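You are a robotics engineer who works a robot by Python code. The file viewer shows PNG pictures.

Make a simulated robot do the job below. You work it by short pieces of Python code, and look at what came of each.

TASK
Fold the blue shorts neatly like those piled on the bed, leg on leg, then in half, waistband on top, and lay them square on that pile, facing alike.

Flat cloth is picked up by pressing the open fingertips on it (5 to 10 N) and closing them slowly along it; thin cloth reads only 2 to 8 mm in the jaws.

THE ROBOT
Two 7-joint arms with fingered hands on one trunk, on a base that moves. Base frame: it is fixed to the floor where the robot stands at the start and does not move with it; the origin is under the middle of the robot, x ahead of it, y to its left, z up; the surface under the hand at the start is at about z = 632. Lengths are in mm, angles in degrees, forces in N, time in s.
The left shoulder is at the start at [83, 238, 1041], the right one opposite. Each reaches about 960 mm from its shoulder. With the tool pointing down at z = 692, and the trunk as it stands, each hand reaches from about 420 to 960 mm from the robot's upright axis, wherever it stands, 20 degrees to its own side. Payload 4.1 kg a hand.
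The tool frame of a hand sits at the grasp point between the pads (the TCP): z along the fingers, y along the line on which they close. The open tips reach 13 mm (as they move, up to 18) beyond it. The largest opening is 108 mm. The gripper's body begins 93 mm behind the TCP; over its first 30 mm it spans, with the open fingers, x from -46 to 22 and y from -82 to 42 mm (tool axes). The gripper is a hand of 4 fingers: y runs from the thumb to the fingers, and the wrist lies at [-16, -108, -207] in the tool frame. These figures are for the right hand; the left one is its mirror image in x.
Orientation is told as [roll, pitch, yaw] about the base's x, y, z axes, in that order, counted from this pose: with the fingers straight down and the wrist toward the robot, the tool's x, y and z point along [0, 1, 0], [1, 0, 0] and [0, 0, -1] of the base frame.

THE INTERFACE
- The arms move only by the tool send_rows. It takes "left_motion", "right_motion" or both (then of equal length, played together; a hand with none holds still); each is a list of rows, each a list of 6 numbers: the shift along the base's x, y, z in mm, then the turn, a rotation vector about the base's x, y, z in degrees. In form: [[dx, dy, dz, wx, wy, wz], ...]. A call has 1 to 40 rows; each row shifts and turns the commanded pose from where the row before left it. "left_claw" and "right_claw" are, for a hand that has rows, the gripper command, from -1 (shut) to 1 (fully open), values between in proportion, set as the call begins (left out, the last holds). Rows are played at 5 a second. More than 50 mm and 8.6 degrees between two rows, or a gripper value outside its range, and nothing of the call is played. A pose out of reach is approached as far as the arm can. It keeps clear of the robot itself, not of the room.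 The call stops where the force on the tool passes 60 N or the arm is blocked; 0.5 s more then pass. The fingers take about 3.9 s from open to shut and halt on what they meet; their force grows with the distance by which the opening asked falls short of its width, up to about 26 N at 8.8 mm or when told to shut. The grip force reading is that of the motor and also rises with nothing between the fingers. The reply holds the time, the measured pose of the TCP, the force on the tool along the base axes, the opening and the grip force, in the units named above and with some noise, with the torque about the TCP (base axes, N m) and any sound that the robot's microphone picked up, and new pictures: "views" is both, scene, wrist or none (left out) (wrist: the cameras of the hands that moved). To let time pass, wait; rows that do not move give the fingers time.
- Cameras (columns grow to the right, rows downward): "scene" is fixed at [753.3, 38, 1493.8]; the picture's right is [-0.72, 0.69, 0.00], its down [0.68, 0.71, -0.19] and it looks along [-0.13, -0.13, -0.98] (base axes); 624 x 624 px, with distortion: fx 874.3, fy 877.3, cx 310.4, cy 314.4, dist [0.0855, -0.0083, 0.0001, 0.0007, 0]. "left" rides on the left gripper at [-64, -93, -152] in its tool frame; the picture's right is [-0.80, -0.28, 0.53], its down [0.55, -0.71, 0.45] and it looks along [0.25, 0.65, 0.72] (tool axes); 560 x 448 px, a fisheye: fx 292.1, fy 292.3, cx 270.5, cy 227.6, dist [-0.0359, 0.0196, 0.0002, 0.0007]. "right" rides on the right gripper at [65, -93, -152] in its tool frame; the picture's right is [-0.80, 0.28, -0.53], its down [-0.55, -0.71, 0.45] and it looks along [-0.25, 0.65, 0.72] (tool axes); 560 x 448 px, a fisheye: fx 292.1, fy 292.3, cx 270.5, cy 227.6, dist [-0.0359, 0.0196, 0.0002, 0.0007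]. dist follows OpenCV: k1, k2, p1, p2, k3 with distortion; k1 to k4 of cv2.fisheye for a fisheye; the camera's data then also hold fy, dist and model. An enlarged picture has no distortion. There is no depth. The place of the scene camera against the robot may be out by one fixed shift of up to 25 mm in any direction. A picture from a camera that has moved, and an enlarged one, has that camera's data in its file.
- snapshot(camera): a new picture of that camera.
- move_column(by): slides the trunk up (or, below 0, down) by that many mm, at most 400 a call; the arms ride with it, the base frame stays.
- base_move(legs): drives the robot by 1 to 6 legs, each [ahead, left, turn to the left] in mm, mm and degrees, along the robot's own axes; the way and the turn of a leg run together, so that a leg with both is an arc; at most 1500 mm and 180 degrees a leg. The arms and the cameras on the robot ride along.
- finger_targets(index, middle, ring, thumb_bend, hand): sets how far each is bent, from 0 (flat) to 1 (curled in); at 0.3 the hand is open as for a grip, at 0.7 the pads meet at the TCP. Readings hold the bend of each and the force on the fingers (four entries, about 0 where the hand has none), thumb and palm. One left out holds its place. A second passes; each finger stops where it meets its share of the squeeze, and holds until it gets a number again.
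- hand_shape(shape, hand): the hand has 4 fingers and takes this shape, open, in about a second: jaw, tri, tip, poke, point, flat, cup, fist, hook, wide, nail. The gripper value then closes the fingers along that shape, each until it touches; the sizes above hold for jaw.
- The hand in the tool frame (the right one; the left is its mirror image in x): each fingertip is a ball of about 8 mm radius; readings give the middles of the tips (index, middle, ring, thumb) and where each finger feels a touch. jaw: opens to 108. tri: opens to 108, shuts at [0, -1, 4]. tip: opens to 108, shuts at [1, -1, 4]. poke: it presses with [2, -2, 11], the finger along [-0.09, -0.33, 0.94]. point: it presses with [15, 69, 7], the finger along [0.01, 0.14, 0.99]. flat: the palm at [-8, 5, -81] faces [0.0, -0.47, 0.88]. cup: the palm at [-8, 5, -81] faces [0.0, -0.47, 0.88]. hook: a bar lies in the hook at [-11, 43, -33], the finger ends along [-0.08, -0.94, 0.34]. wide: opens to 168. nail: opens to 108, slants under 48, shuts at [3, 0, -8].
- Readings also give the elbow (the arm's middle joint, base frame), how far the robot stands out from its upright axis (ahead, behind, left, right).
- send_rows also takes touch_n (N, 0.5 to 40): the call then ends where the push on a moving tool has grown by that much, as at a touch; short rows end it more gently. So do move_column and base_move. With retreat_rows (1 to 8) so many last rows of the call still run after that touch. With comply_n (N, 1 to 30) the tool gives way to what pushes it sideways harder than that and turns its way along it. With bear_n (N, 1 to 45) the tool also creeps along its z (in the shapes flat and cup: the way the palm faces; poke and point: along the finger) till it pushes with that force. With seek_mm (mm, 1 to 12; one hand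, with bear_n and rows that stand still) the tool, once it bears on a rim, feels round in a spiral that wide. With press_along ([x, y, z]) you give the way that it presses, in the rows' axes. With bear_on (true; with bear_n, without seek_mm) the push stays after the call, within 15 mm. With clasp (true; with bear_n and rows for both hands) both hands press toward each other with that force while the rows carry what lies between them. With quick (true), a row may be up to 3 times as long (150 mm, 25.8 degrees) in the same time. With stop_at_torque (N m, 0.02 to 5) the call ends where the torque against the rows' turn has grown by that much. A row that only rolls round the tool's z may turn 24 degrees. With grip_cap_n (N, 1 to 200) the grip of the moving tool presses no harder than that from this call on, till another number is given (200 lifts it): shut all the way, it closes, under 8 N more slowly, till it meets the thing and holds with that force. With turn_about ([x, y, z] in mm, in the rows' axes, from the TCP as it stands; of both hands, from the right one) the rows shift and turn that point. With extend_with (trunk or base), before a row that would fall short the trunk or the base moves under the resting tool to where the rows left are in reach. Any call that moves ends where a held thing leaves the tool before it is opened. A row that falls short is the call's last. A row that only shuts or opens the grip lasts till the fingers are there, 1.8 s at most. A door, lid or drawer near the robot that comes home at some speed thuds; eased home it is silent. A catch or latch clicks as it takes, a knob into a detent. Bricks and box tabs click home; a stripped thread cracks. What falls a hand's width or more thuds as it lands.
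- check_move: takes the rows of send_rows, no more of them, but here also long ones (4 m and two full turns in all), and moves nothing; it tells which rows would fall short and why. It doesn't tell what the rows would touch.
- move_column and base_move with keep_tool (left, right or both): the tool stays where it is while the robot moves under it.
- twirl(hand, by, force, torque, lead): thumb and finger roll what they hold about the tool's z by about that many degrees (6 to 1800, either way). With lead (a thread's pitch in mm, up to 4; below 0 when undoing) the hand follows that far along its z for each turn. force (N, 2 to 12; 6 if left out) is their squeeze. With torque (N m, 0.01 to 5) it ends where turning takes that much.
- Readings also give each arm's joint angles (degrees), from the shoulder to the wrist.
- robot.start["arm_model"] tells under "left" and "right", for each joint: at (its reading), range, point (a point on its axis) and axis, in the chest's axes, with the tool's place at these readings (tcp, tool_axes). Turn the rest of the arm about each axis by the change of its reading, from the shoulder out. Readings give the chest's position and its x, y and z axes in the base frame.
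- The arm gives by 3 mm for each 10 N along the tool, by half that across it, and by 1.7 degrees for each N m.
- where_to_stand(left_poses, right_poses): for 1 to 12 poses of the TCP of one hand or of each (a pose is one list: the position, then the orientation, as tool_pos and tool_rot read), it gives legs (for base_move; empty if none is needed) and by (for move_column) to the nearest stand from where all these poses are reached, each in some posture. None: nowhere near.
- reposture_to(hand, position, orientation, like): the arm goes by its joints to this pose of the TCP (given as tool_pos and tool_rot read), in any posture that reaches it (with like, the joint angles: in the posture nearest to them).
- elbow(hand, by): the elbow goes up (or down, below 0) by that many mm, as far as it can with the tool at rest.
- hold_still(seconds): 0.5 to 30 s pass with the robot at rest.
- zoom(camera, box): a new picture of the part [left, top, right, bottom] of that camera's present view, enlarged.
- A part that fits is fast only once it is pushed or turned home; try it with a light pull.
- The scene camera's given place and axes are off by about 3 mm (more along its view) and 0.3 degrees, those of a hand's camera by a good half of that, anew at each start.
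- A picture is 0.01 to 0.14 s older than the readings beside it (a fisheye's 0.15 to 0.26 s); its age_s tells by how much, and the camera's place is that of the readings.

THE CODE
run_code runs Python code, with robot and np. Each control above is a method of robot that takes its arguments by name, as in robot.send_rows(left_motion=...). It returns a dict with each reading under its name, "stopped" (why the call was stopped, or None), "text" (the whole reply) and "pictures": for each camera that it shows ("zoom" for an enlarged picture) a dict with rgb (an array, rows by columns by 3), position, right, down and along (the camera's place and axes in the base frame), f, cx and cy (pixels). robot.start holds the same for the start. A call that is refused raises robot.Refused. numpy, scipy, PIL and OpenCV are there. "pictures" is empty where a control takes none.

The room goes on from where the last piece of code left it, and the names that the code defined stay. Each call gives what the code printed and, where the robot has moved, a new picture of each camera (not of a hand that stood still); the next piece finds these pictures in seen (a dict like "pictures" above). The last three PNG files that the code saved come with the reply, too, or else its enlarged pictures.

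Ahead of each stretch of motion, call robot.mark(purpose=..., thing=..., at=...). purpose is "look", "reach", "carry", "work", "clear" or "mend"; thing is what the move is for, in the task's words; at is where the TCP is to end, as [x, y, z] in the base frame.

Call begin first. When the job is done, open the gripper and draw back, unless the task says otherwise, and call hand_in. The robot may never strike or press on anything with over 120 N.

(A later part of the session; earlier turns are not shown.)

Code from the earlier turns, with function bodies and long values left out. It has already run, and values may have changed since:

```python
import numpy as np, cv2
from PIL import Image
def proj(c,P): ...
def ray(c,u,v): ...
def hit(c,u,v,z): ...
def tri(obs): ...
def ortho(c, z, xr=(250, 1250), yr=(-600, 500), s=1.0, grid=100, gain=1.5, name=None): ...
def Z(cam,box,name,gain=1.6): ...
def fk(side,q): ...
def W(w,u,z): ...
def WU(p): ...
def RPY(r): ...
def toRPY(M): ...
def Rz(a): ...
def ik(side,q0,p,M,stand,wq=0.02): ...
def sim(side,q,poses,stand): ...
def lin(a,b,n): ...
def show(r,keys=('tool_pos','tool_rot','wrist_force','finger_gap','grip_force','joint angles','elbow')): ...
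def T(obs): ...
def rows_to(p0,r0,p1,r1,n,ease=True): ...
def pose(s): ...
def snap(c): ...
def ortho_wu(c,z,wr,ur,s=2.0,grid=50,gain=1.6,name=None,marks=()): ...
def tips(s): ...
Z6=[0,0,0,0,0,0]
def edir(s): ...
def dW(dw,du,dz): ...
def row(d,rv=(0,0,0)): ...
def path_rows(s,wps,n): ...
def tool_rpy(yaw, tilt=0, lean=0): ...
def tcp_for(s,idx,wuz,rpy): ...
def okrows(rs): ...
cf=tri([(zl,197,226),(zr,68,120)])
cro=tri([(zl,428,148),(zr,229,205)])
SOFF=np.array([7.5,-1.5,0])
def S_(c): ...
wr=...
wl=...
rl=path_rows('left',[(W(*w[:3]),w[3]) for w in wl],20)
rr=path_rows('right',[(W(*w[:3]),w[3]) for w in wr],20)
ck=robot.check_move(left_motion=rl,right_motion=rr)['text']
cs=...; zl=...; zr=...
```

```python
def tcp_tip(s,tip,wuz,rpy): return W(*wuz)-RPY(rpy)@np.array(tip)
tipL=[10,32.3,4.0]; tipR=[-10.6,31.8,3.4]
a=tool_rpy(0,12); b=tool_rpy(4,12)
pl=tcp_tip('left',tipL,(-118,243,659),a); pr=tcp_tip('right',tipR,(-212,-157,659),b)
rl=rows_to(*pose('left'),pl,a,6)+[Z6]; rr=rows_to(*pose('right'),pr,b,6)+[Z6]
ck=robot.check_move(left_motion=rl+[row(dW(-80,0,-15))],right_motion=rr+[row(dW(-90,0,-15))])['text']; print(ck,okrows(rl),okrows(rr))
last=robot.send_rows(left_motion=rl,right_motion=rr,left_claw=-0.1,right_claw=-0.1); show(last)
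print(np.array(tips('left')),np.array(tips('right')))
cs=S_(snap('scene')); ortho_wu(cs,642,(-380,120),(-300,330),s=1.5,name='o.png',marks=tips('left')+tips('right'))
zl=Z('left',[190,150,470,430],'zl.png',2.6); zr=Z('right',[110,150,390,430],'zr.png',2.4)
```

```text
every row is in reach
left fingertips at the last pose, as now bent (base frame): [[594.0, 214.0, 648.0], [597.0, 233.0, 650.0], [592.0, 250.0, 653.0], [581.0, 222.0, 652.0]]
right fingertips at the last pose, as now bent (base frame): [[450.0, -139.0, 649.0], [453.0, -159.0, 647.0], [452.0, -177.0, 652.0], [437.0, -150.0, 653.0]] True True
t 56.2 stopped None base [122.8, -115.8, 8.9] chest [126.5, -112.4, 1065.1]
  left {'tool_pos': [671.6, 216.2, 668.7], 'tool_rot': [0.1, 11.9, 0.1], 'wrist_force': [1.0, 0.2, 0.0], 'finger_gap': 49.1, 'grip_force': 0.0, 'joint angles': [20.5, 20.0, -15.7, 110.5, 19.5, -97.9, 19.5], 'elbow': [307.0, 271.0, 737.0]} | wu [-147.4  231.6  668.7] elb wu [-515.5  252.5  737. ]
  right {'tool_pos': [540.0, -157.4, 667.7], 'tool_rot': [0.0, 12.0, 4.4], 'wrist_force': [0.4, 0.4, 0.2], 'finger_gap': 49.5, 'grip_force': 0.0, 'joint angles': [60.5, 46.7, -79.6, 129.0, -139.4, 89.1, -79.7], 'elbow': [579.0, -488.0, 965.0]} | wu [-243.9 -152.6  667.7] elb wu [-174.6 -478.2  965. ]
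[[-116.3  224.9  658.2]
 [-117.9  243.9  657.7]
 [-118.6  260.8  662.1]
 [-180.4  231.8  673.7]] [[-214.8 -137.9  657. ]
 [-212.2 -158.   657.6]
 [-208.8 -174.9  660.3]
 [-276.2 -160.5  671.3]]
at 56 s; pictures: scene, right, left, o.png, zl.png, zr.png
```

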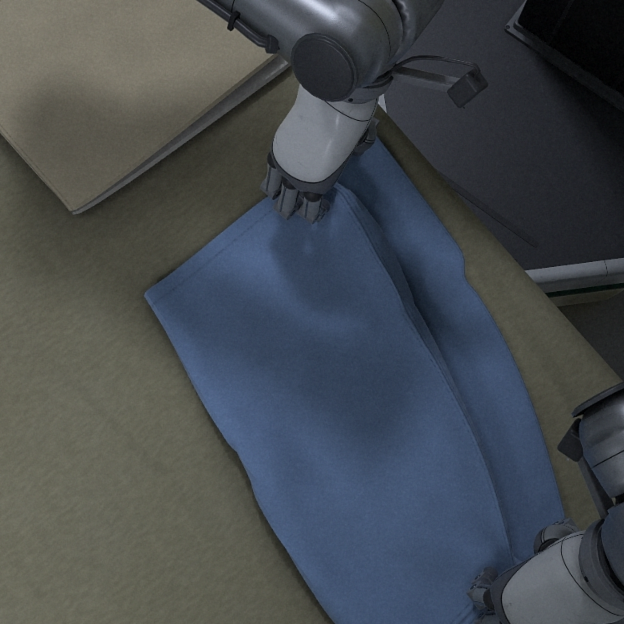

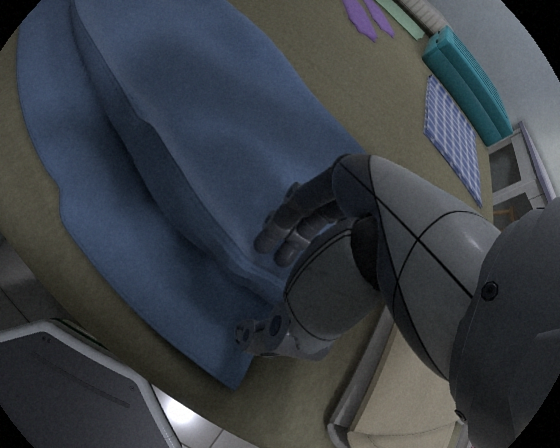

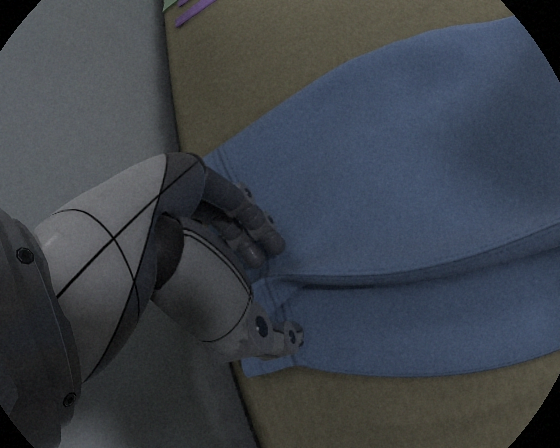

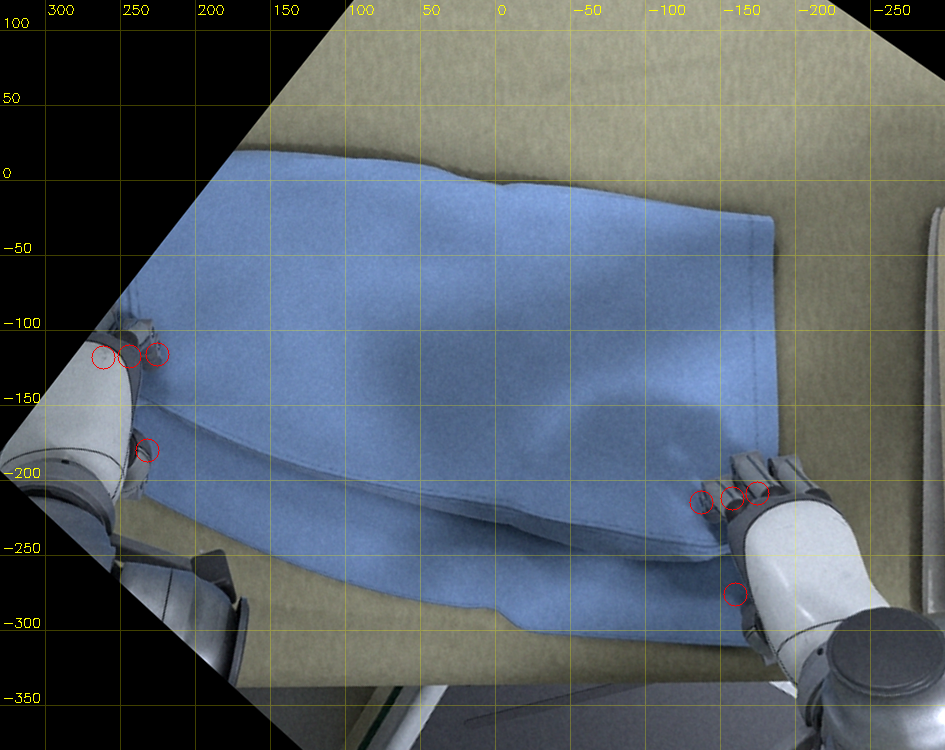

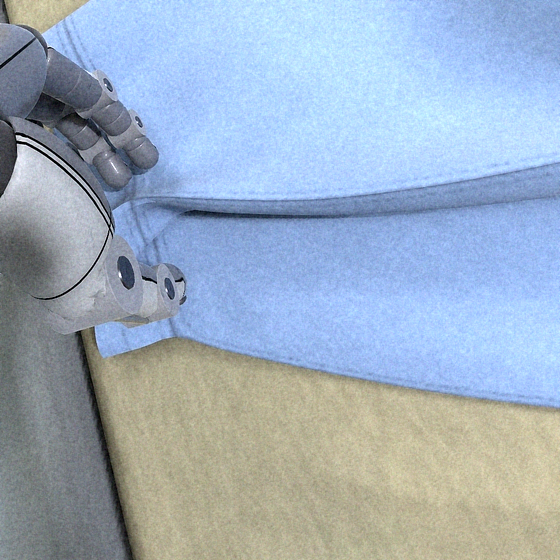

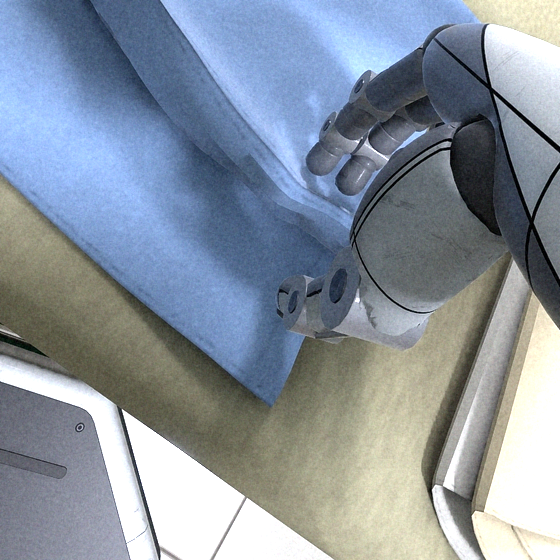

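```python
P5=dict(seen)
a=Z('right',[200,220,320,340],'a.png',2.8); b=S_(Z('scene',[270,150,450,330],'b.png',2.2)); c=Z('left',[230,230,340,340],'c.png',3)
print('notch',T([(S_(P5['scene']),411,305),(P5['right'],152,126)]))
```

```text
notch (array([-216.8,  -15.1,  665.8]), array([7.5, 7.5]))
at 56 s; pictures: a.png, b.png, c.png
```

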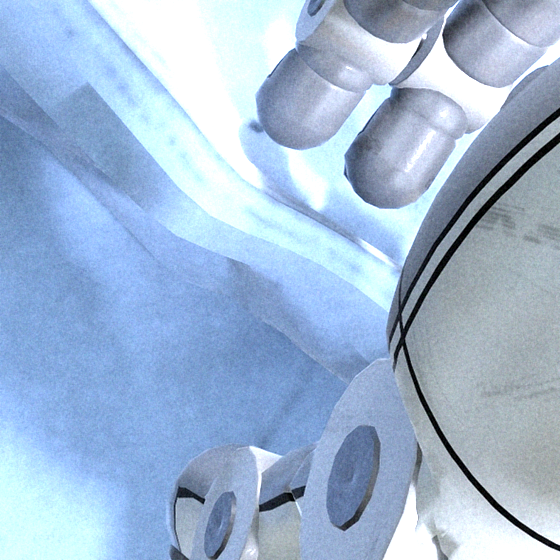

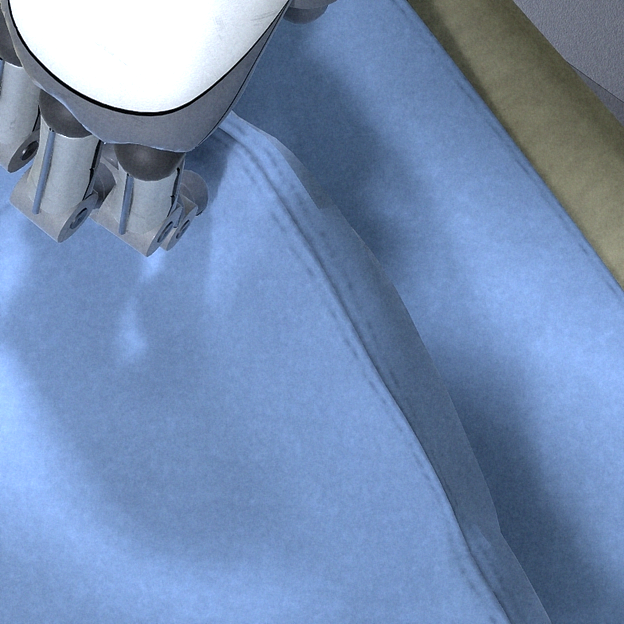

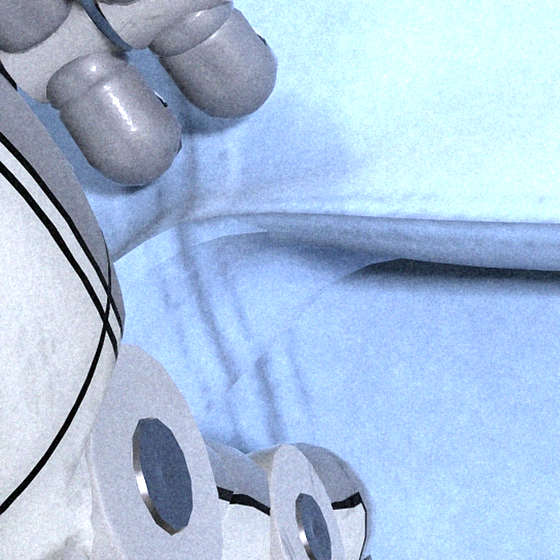

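```python
robot.mark(purpose='mend',thing='side seam of the blue shorts',at=list(W(-322,-152,655)))
rl=[row(dW(-6,0,-2)),row(dW(-5,0,-4)),row(dW(-3,0,-4))]; rr=[row(dW(-7,0,-2)),row(dW(-6,0,-4)),row(dW(-3,0,-4))]
last=robot.send_rows(left_motion=rl,right_motion=rr)
last=robot.send_rows(left_motion=[Z6]*4,right_motion=[Z6]*4,bear_n=3); show(last)
print(np.array(tips('left')),np.array(tips('right')))
last=robot.send_rows(left_motion=[row(dW(-5,0,0))]*5,right_motion=[row(dW(-6.5,0,0))]*5); show(last)
print(np.array(tips('left')),np.array(tips('right')))
cs=S_(snap('scene')); ortho_wu(cs,642,(-380,120),(-300,330),s=1.5,name='o.png',marks=tips('left')+tips('right'))
zl=Z('left',[190,150,470,430],'zl.png',2.4); zr=Z('right',[110,150,390,430],'zr.png',2.2)
```

```text
t 58.4 stopped None base [122.8, -115.8, 8.9] chest [126.2, -112.4, 1065.2]
  left {'tool_pos': [657.0, 217.1, 655.7], 'tool_rot': [0.1, 11.8, 0.1], 'wrist_force': [3.4, 1.0, 1.5], 'finger_gap': 49.5, 'grip_force': 0.1, 'joint angles': [17.7, 20.1, -16.1, 111.9, 18.7, -96.6, 19.3], 'elbow': [289.0, 271.0, 730.0]} | wu [-162.   231.1  655.7] elb wu [-533.4  250.8  730. ]
  right {'tool_pos': [523.9, -155.7, 656.4], 'tool_rot': [0.0, 11.8, 4.5], 'wrist_force': [1.2, 0.8, 1.9], 'finger_gap': 49.5, 'grip_force': 0.1, 'joint angles': [59.1, 45.1, -81.0, 130.1, -142.1, 90.6, -77.7], 'elbow': [577.0, -482.0, 951.0]} | wu [-260.1 -152.4  656.4] elb wu [-177.1 -472.4  951. ]
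[[-130.9  224.4  645.2]
 [-132.8  242.2  644.9]
 [-133.2  260.4  649.2]
 [-195.   231.3  660.6]] [[-232.1 -138.   646. ]
 [-228.4 -157.8  646.4]
 [-225.  -174.6  649.1]
 [-292.3 -160.4  659.8]]
t 60.6 stopped None base [122.8, -115.8, 8.9] chest [126.0, -112.6, 1065.2]
  left {'tool_pos': [631.8, 219.2, 655.7], 'tool_rot': [0.1, 11.7, 0.0], 'wrist_force': [2.5, 0.9, 0.5], 'finger_gap': 48.8, 'grip_force': 0.0, 'joint angles': [14.5, 20.7, -15.7, 116.4, 18.5, -97.7, 19.3], 'elbow': [267.0, 273.0, 724.0]} | wu [-187.3  230.9  655.7] elb wu [-555.5  250.8  724. ]
  right {'tool_pos': [491.1, -153.4, 655.8], 'tool_rot': [0.0, 11.8, 4.4], 'wrist_force': [0.3, 0.5, 1.4], 'finger_gap': 48.8, 'grip_force': 0.1, 'joint angles': [57.9, 42.3, -82.2, 133.9, -144.1, 95.5, -73.7], 'elbow': [577.0, -469.0, 935.0]} | wu [-293.  -153.1  655.8] elb wu [-178.3 -459.4  935. ]
[[-156.1  224.1  645.3]
 [-157.7  243.4  645.3]
 [-158.5  260.1  649.2]
 [-220.3  231.1  660.6]] [[-265.7 -139.3  645.8]
 [-261.2 -158.5  645.8]
 [-257.9 -175.4  648.5]
 [-325.2 -161.1  659.2]]
at 61 s; pictures: scene, right, left, o.png, zl.png, zr.png
```

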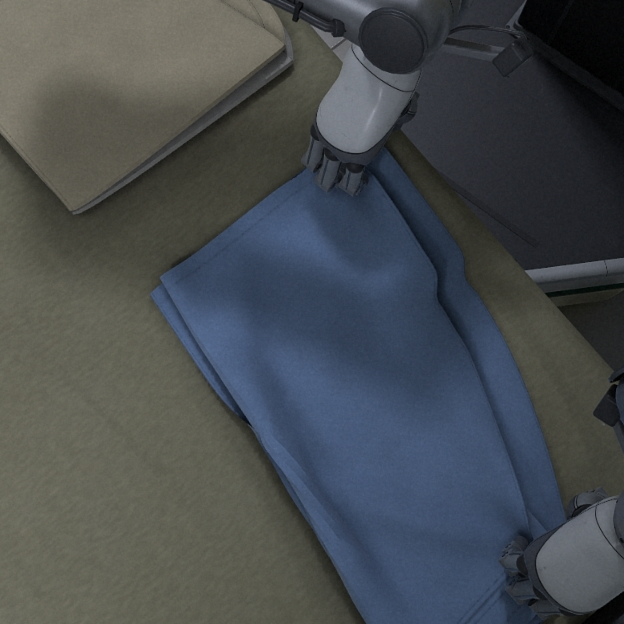

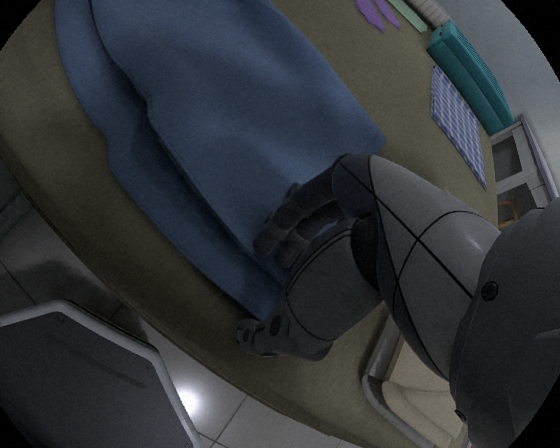

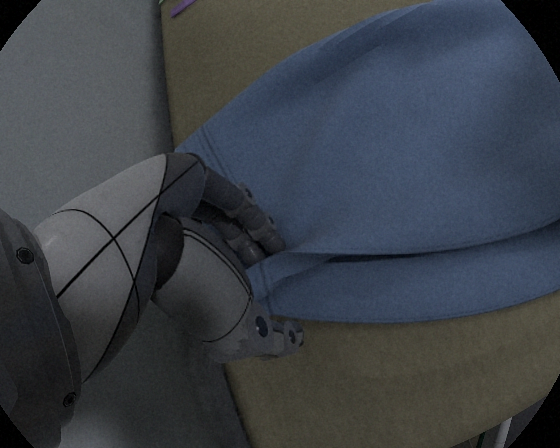

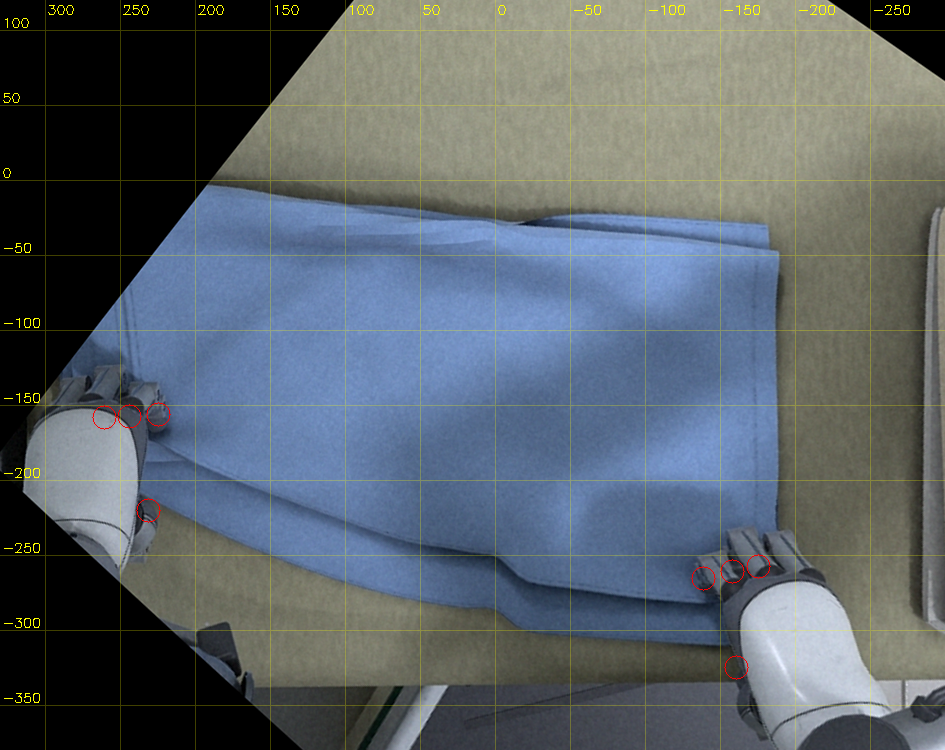

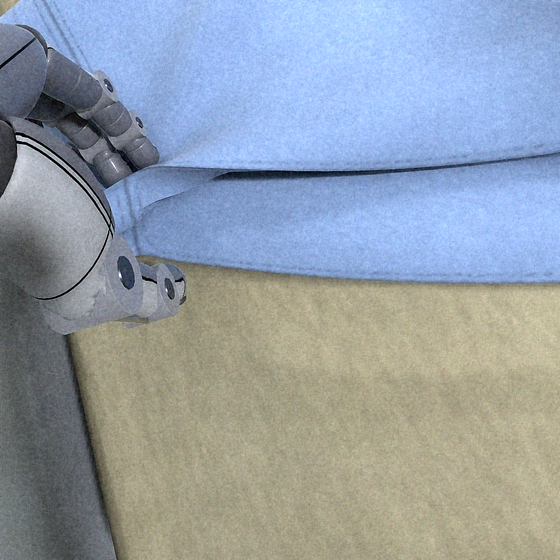

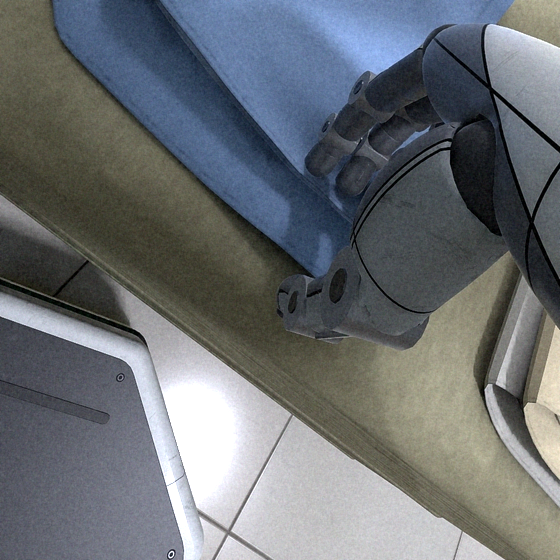

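```python
P6=dict(seen)
a=S_(Z('scene',[135,160,335,360],'a.png',2.0)); b=S_(Z('scene',[190,360,400,570],'b.png',2.0)); c=Z('left',[160,0,480,250],'c.png',2.2)
```

```text
at 61 s; pictures: a.png, b.png, c.png
```

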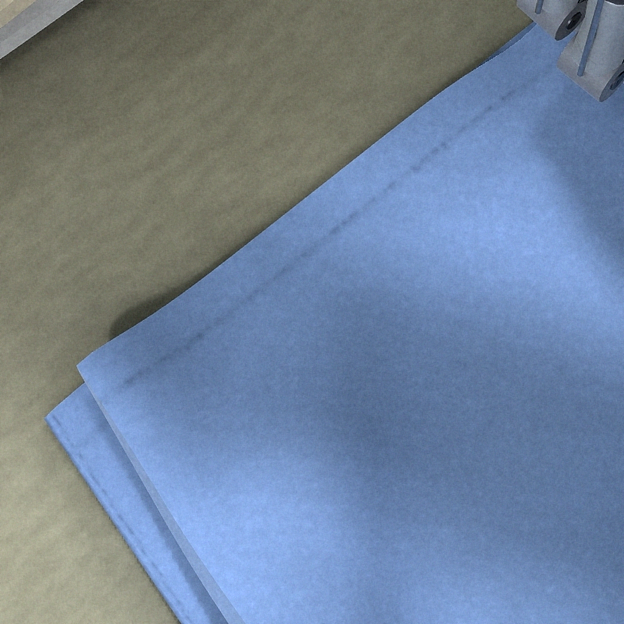

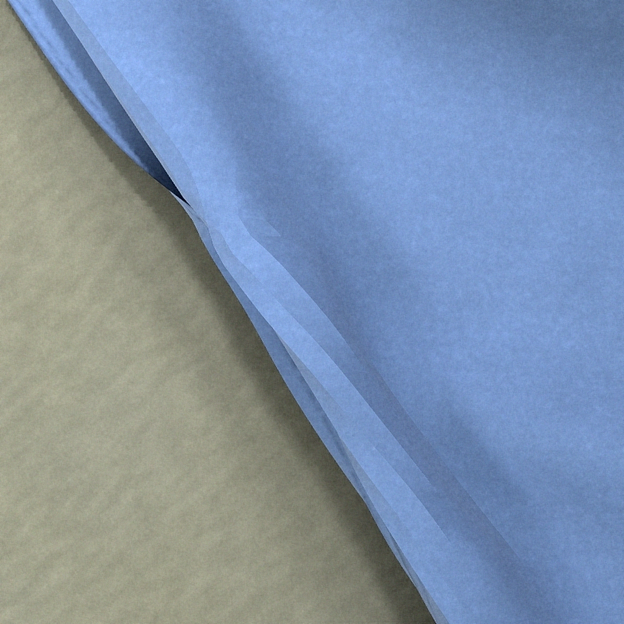

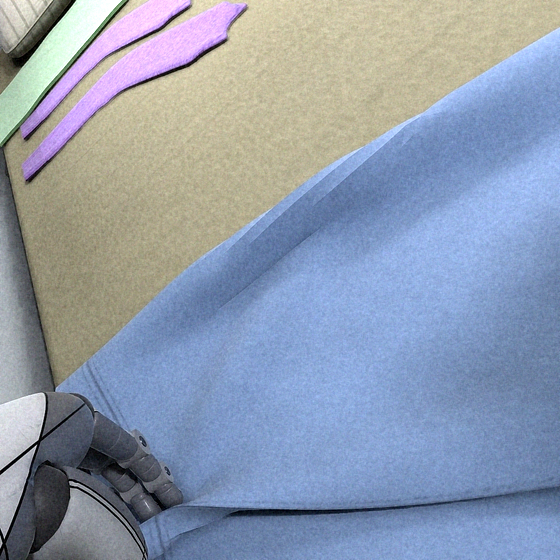

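```python
robot.mark(purpose='mend',thing='outer edge of the blue shorts',at=list(W(-245,-148,650)))
wl=[(W(-180,230,674),tool_rpy(-2,8)),(W(-145,226,688),tool_rpy(-5,0))]
wr=[(W(-286,-152,674),tool_rpy(2,8)),(W(-248,-148,688),tool_rpy(-3,0))]
rl=path_rows('left',wl,5); rr=path_rows('right',wr,5)
ck=robot.check_move(left_motion=rl,right_motion=rr)['text']; print(ck[:30],okrows(rl),okrows(rr))
last=robot.send_rows(left_motion=rl,right_motion=rr); show(last)
cs=S_(snap('scene')); ortho_wu(cs,642,(-380,120),(-300,330),s=1.5,name='o.png',marks=tips('left')+tips('right'))
zl=Z('left',[190,150,470,430],'zl.png',2.3); zr=Z('right',[110,150,390,430],'zr.png',2.2)
```

```text
every row is in reach
left fin True True
t 62.0 stopped None base [122.8, -115.8, 8.9] chest [126.3, -112.2, 1065.3]
  left {'tool_pos': [673.0, 210.8, 687.4], 'tool_rot': [0.1, 0.1, -5.0], 'wrist_force': [0.1, 0.0, -0.1], 'finger_gap': 48.4, 'grip_force': 0.1, 'joint angles': [15.4, 20.9, -15.1, 117.7, 18.2, -88.0, 15.2], 'elbow': [273.0, 276.0, 727.0]} | wu [-145.5  226.3  687.4] elb wu [-549.8  254.3  727. ]
  right {'tool_pos': [535.9, -152.2, 687.0], 'tool_rot': [0.1, 0.3, -3.4], 'wrist_force': [-0.7, -0.5, -1.1], 'finger_gap': 48.8, 'grip_force': 0.0, 'joint angles': [69.4, 39.3, -90.1, 134.8, -146.4, 102.1, -57.6], 'elbow': [609.0, -426.0, 989.9]} | wu [-248.5 -147.8  687. ] elb wu [-150.4 -413.7  989.9]
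at 62 s; pictures: scene, right, left, o.png, zl.png, zr.png
```

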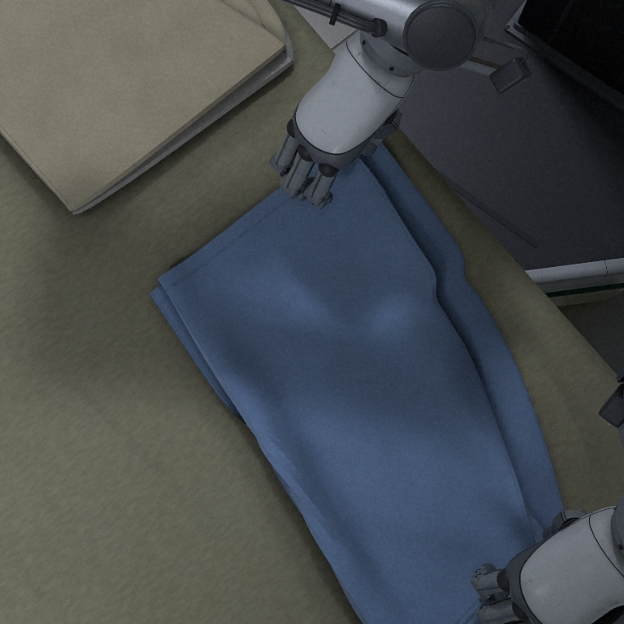

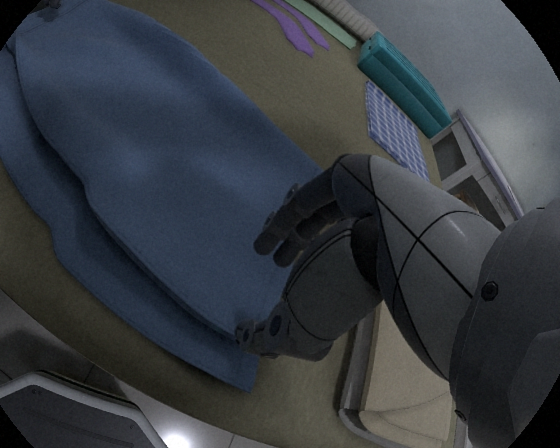

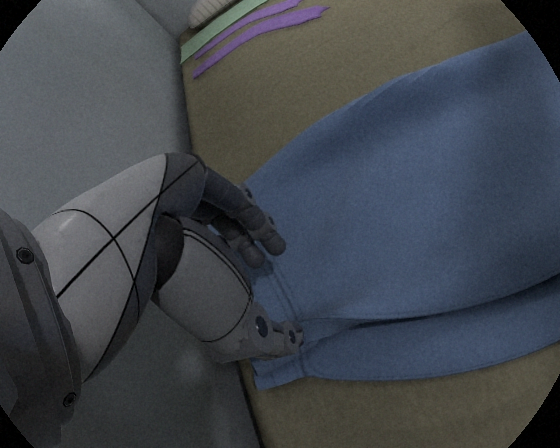

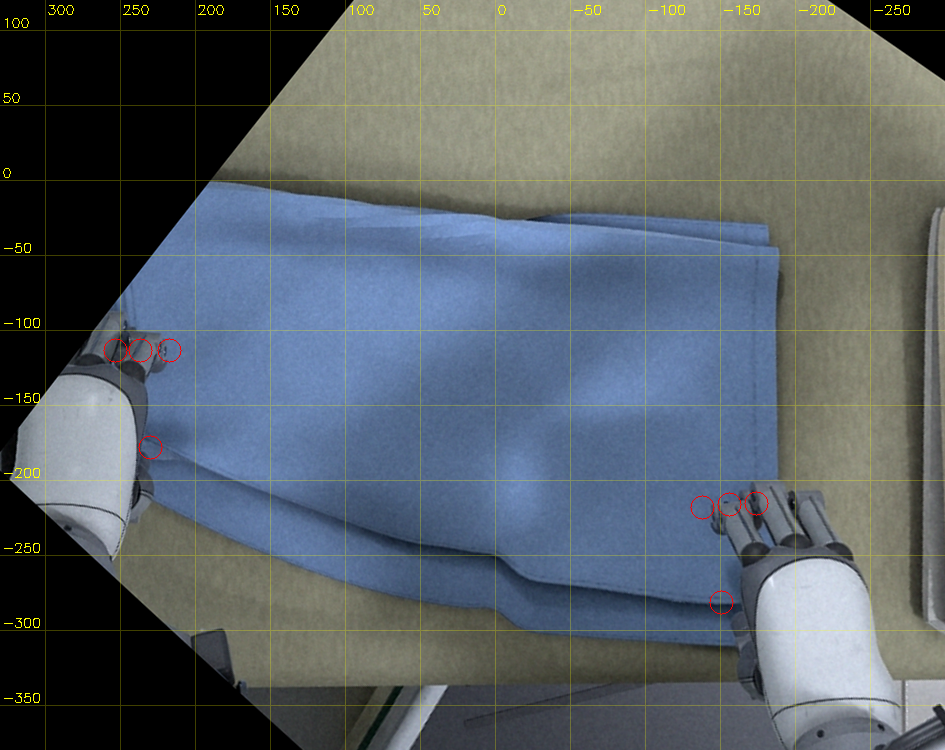

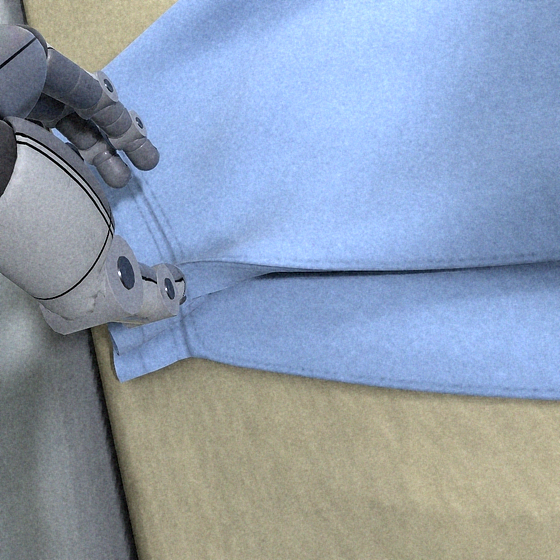

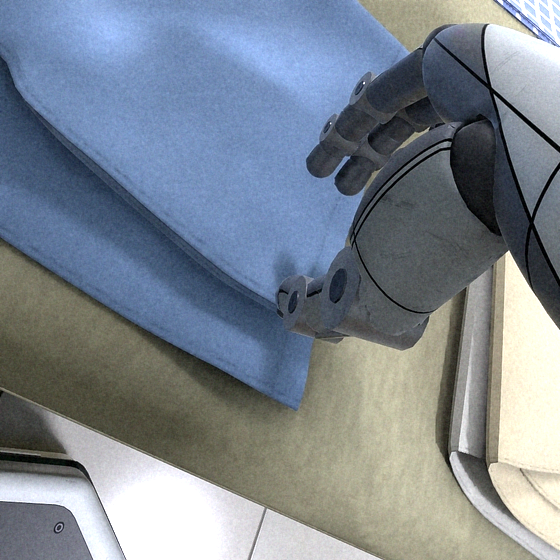

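```python
P7=dict(seen)
print('notch',T([(S_(P7['scene']),437,298),(P7['right'],86,190)]))
print('inner hem top (P6)',T([(S_(P6['scene']),160,277),(P6['right'],384,137)]))
print('lower corner',WU(hit(zr,298,410,637)), 'lower notch',T([(S_(P7['scene']),464,276),(P7['right'],53,240)]))
for z in (642,652,662):
    print(z,'R seam',WU(hit(zr,275,303,z)),WU(hit(zr,170,233,z)),'L seam',WU(hit(zl,190,263,z)),WU(hit(zl,300,269,z)),WU(hit(zl,450,268,z)))
cl=P7['left'];cr=P7['right'];cs=S_(P7['scene'])
ims=[ortho_wu(c,650,(-340,30),(-220,310),s=1.15,gain=2) for c in (cs,cr,cl)]
Image.fromarray(np.vstack(ims)).save('o.png')
a=Z('right',[170,270,290,390],'a.png',2.6); c=Z('left',[230,280,350,400],'c.png',2.6)
```

```text
notch (array([-248. ,   -1.9,  647.9]), array([2.4, 2.4]))
inner hem top (P6) (array([ -47.6, -181.8,  650.8]), array([3.7, 3.7]))
lower corner [-307.2 -190.1  637. ] lower notch (array([-289. ,   -2.8,  628.7]), array([1.4, 1.4]))
642 R seam [-272.8 -157.9  642. ] [-269.6  -97.7  642. ] L seam [-158.8  231.   642. ] [-186.1  182.6  642. ] [-210.2  133.1  642. ]
652 R seam [-276.3 -154.3  652. ] [-273.3  -97.2  652. ] L seam [-162.8  227.5  652. ] [-188.7  181.5  652. ] [-211.6  134.5  652. ]
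662 R seam [-279.9 -150.7  662. ] [-277.   -96.6  662. ] L seam [-166.8  223.9  662. ] [-191.4  180.5  662. ] [-213.   135.9  662. ]
at 62 s; pictures: o.png, a.png, c.png
```

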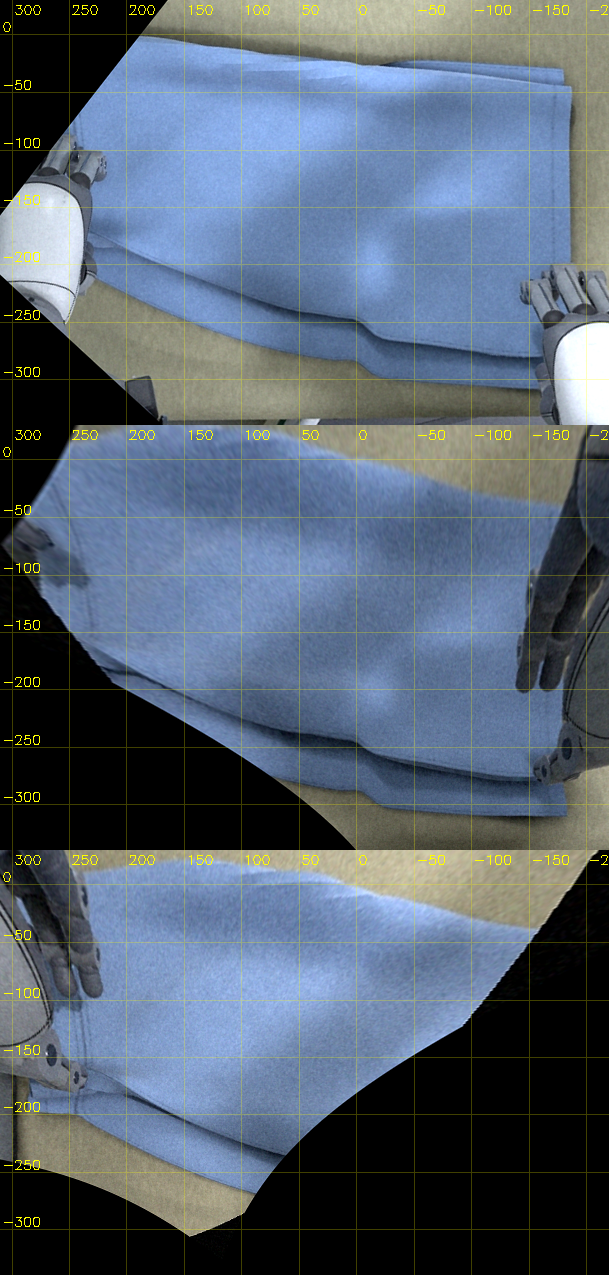

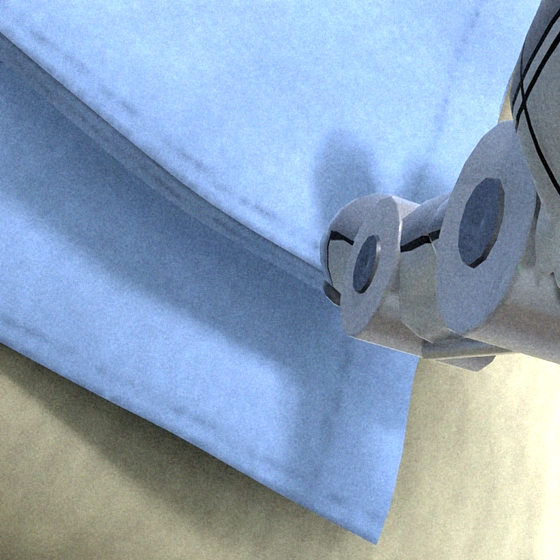

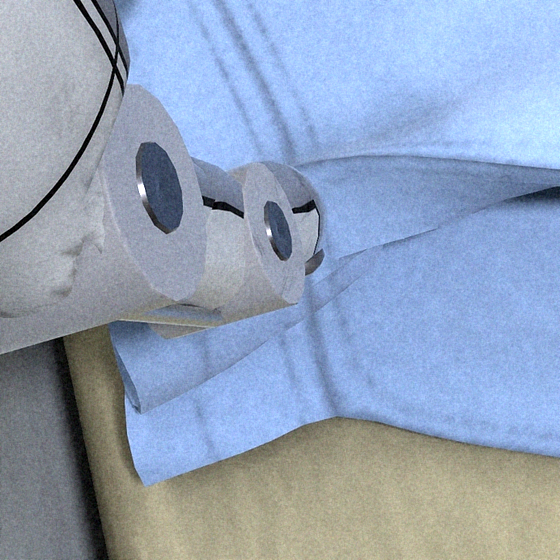

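```python
thL=[3.1,-32.0,3.6]; thR=[-3.4,-32.4,3.1]
a=[0,0,-12]; b=[0,0,-4]
rl=rows_to(*pose('left'),tcp_tip('left',thL,(-172,208,655),a),a,4); rr=rows_to(*pose('right'),tcp_tip('right',thR,(-273,-150,655),b),b,4)
last=robot.send_rows(left_motion=rl,right_motion=rr)
last=robot.send_rows(left_motion=[Z6]*7,right_motion=[Z6]*7,bear_n=5); show(last)
print(np.array(tips('left')),np.array(tips('right')))
zl=Z('left',[200,210,380,390],'zl.png',2.6); zr=Z('right',[160,210,340,390],'zr.png',2.4)
```

```text
t 65.6 stopped None base [122.8, -115.8, 8.9] chest [126.1, -112.3, 1065.5]
  left {'tool_pos': [676.3, 184.3, 652.9], 'tool_rot': [0.0, 0.2, -12.0], 'wrist_force': [0.0, 0.3, 2.3], 'finger_gap': 48.2, 'grip_force': 0.0, 'joint angles': [14.3, 20.4, -18.3, 114.2, 20.1, -82.1, 10.4], 'elbow': [265.0, 270.0, 722.0]} | wu [-139.8  200.2  652.9] elb wu [-557.3  247.6  722. ]
  right {'tool_pos': [544.3, -151.4, 652.6], 'tool_rot': [-0.3, -0.1, -3.9], 'wrist_force': [-1.4, -0.1, -0.4], 'finger_gap': 47.3, 'grip_force': 0.1, 'joint angles': [69.9, 37.3, -95.9, 130.1, -149.2, 98.1, -55.0], 'elbow': [611.0, -414.0, 985.0]} | wu [-240.2 -146.2  652.6] elb wu [-149.5 -401.5  985. ]
[[-109.2  187.   648.8]
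 [-106.8  206.1  648.8]
 [-104.8  222.7  652.8]
 [-171.2  207.1  649.4]] [[-209.9 -137.3  649. ]
 [-207.8 -155.   647.8]
 [-207.8 -173.3  652. ]
 [-273.2 -149.4  649.2]]
at 66 s; pictures: scene, right, left, zl.png, zr.png
```

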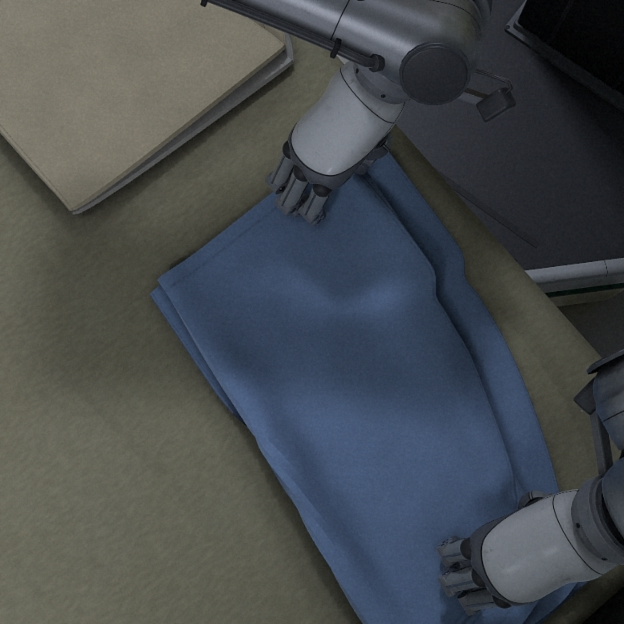

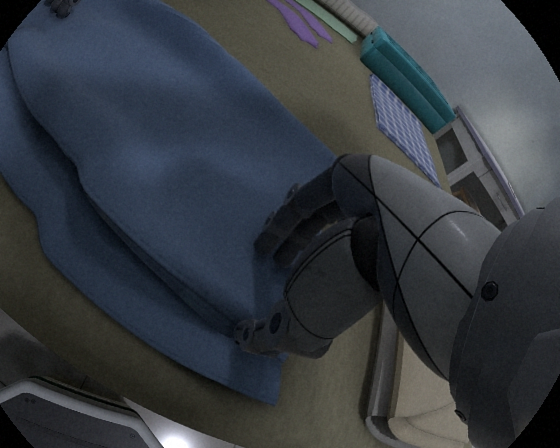

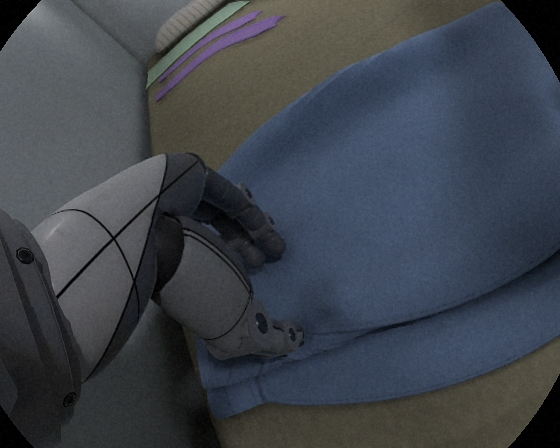

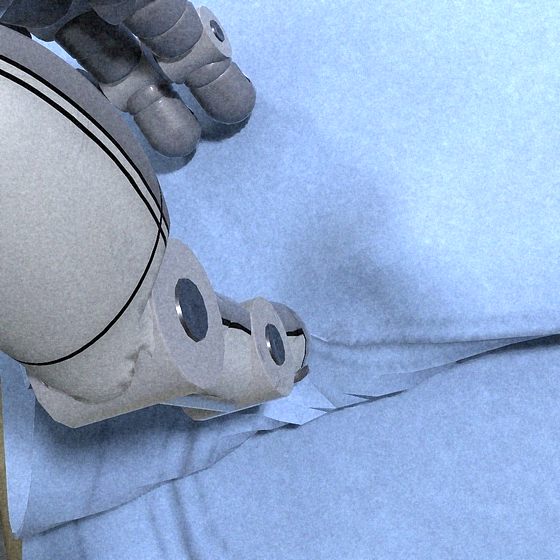

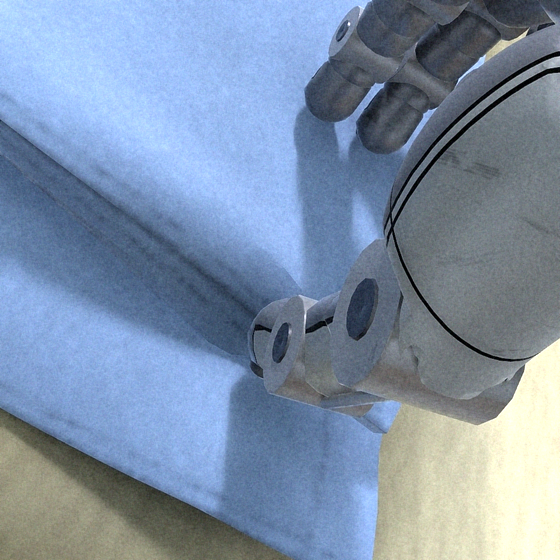

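```python
last=robot.send_rows(left_motion=[Z6]*5,right_motion=[Z6]*5,bear_n=5); show(last); print(last['left_mean force'],last['right_mean force'])
print(np.array(tips('left')),np.array(tips('right')))
print([l for l in last['text'].split('\n') if 'touch' in l or 'feel' in l or 'bear' in l])
```

```text
t 67.1 stopped None base [122.8, -115.8, 8.9] chest [125.5, -112.4, 1065.6]
  left {'tool_pos': [675.9, 184.5, 651.4], 'tool_rot': [0.0, 0.2, -12.0], 'wrist_force': [1.0, 0.3, 3.5], 'finger_gap': 48.4, 'grip_force': 0.0, 'joint angles': [14.2, 20.4, -18.4, 114.0, 20.1, -81.9, 10.3], 'elbow': [265.0, 270.0, 722.0]} | wu [-140.2  200.4  651.4] elb wu [-557.3  247.6  722. ]
  right {'tool_pos': [544.2, -151.4, 647.7], 'tool_rot': [-0.4, -0.3, -3.9], 'wrist_force': [-0.6, -0.8, 5.2], 'finger_gap': 47.5, 'grip_force': 0.2, 'joint angles': [69.5, 37.0, -96.4, 129.6, -150.0, 98.0, -54.9], 'elbow': [610.0, -413.0, 982.0]} | wu [-240.3 -146.2  647.7] elb wu [-150.6 -400.6  982. ]
[0.19, 0.69, 3.5] [-0.64, -0.09, 1.74]
[[-110.7  188.4  647.8]
 [-107.2  206.3  647.3]
 [-105.3  222.9  651.3]
 [-171.6  207.2  647.9]] [[-209.7 -136.6  643.6]
 [-208.2 -154.   643.5]
 [-207.9 -173.3  647.3]
 [-272.1 -150.   644.8]]
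[]
at 67 s; pictures: scene, right
```

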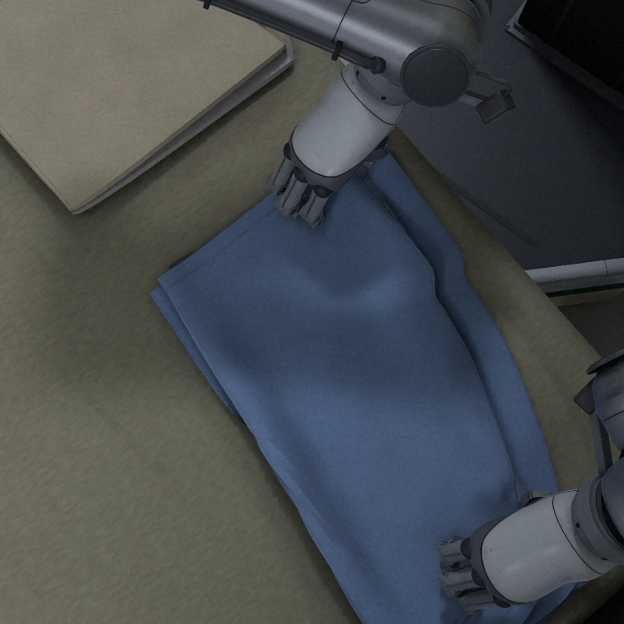

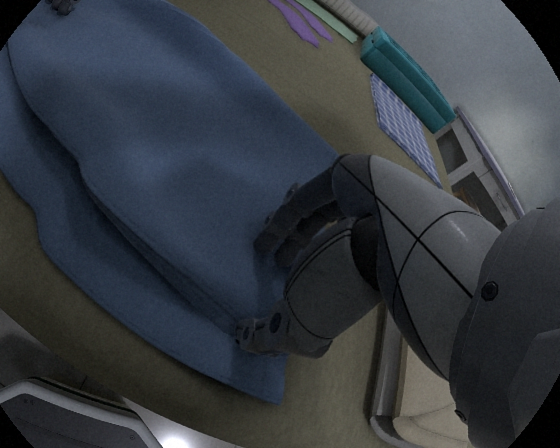

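```python
xl=RPY(pose('left')[1])[:,0]
rl=[row(-edir('left')*2.7+np.array([0,0,-0.8]),xl*1.5)]*2+[row(-edir('left')*2.7)]*5+[Z6]*3
rr=[row(-edir('right')*2.7)]*7+[Z6]*3
last=robot.send_rows(left_motion=rl,right_motion=rr,left_claw=-1,right_claw=-1,bear_n=5); show(last)
print(np.array(tips('left')),np.array(tips('right')))
robot.mark(purpose='mend',thing='far leg of the blue shorts',at=list(W(-275,-150,660)))
last=robot.send_rows(left_motion=[row(dW(1,1,8)),row(dW(4,2,16)),row(dW(7,2,16)),row(dW(7,1,10))],right_motion=[row(dW(1,0,8)),row(dW(4,0,18)),row(dW(9,0,20)),row(dW(10,0,14))]); show(last)
cs=S_(snap('scene')); ortho_wu(cs,642,(-380,120),(-300,330),s=1.5,name='o.png')
zl=Z('left',[190,190,448,448],'zl.png',2.6); zr=Z('right',[110,190,368,448],'zr.png',2.4)
```

```text
t 69.6 stopped None base [122.8, -115.8, 8.9] chest [125.1, -112.5, 1065.6]
  left {'tool_pos': [659.0, 187.9, 651.9], 'tool_rot': [-0.1, 2.9, -12.2], 'wrist_force': [1.0, 0.2, 7.1], 'finger_gap': 0.0, 'grip_force': 25.8, 'joint angles': [13.6, 21.2, -18.3, 115.8, 21.3, -85.4, 10.7], 'elbow': [260.0, 275.0, 723.0]} | wu [-157.4  202.2  651.9] elb wu [-562.7  252.1  723. ]
  right {'tool_pos': [525.5, -149.6, 648.5], 'tool_rot': [-0.3, -0.3, -3.8], 'wrist_force': [-0.4, 0.2, 5.8], 'finger_gap': 11.0, 'grip_force': 23.1, 'joint angles': [68.7, 35.1, -96.7, 131.4, -150.5, 101.1, -53.0], 'elbow': [609.0, -404.0, 972.0]} | wu [-259.1 -146.2  648.5] elb wu [-152.5 -391.8  972. ]
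[[-155.4  196.2  646.1]
 [-153.1  214.6  646. ]
 [-153.7  228.6  650.6]
 [-168.5  203.1  648.3]] [[-238.8 -136.5  642.5]
 [-235.7 -155.3  645.4]
 [-253.5 -174.   647.5]
 [-266.8 -145.3  643.9]]
t 70.9 stopped None base [122.8, -115.8, 8.9] chest [126.5, -112.1, 1066.4]
  left {'tool_pos': [677.3, 192.6, 698.8], 'tool_rot': [-0.2, 3.1, -12.1], 'wrist_force': [1.2, 0.2, -1.8], 'finger_gap': 0.0, 'grip_force': 26.2, 'joint angles': [19.0, 22.1, -16.3, 117.0, 24.6, -91.5, 12.2], 'elbow': [295.0, 283.0, 739.0]} | wu [-139.6  208.6  698.8] elb wu [-528.6  263.3  739. ]
  right {'tool_pos': [549.5, -151.7, 706.2], 'tool_rot': [-0.2, -0.2, -3.8], 'wrist_force': [-1.1, 0.2, -1.2], 'finger_gap': 10.6, 'grip_force': 26.1, 'joint angles': [80.7, 38.3, -97.8, 133.8, -140.1, 96.3, -49.9], 'elbow': [625.0, -397.0, 1055.0]} | wu [-235.  -146.   706.2] elb wu [-137.2 -383.3 1055. ]
at 71 s; pictures: scene, right, left, o.png, zl.png, zr.png
```

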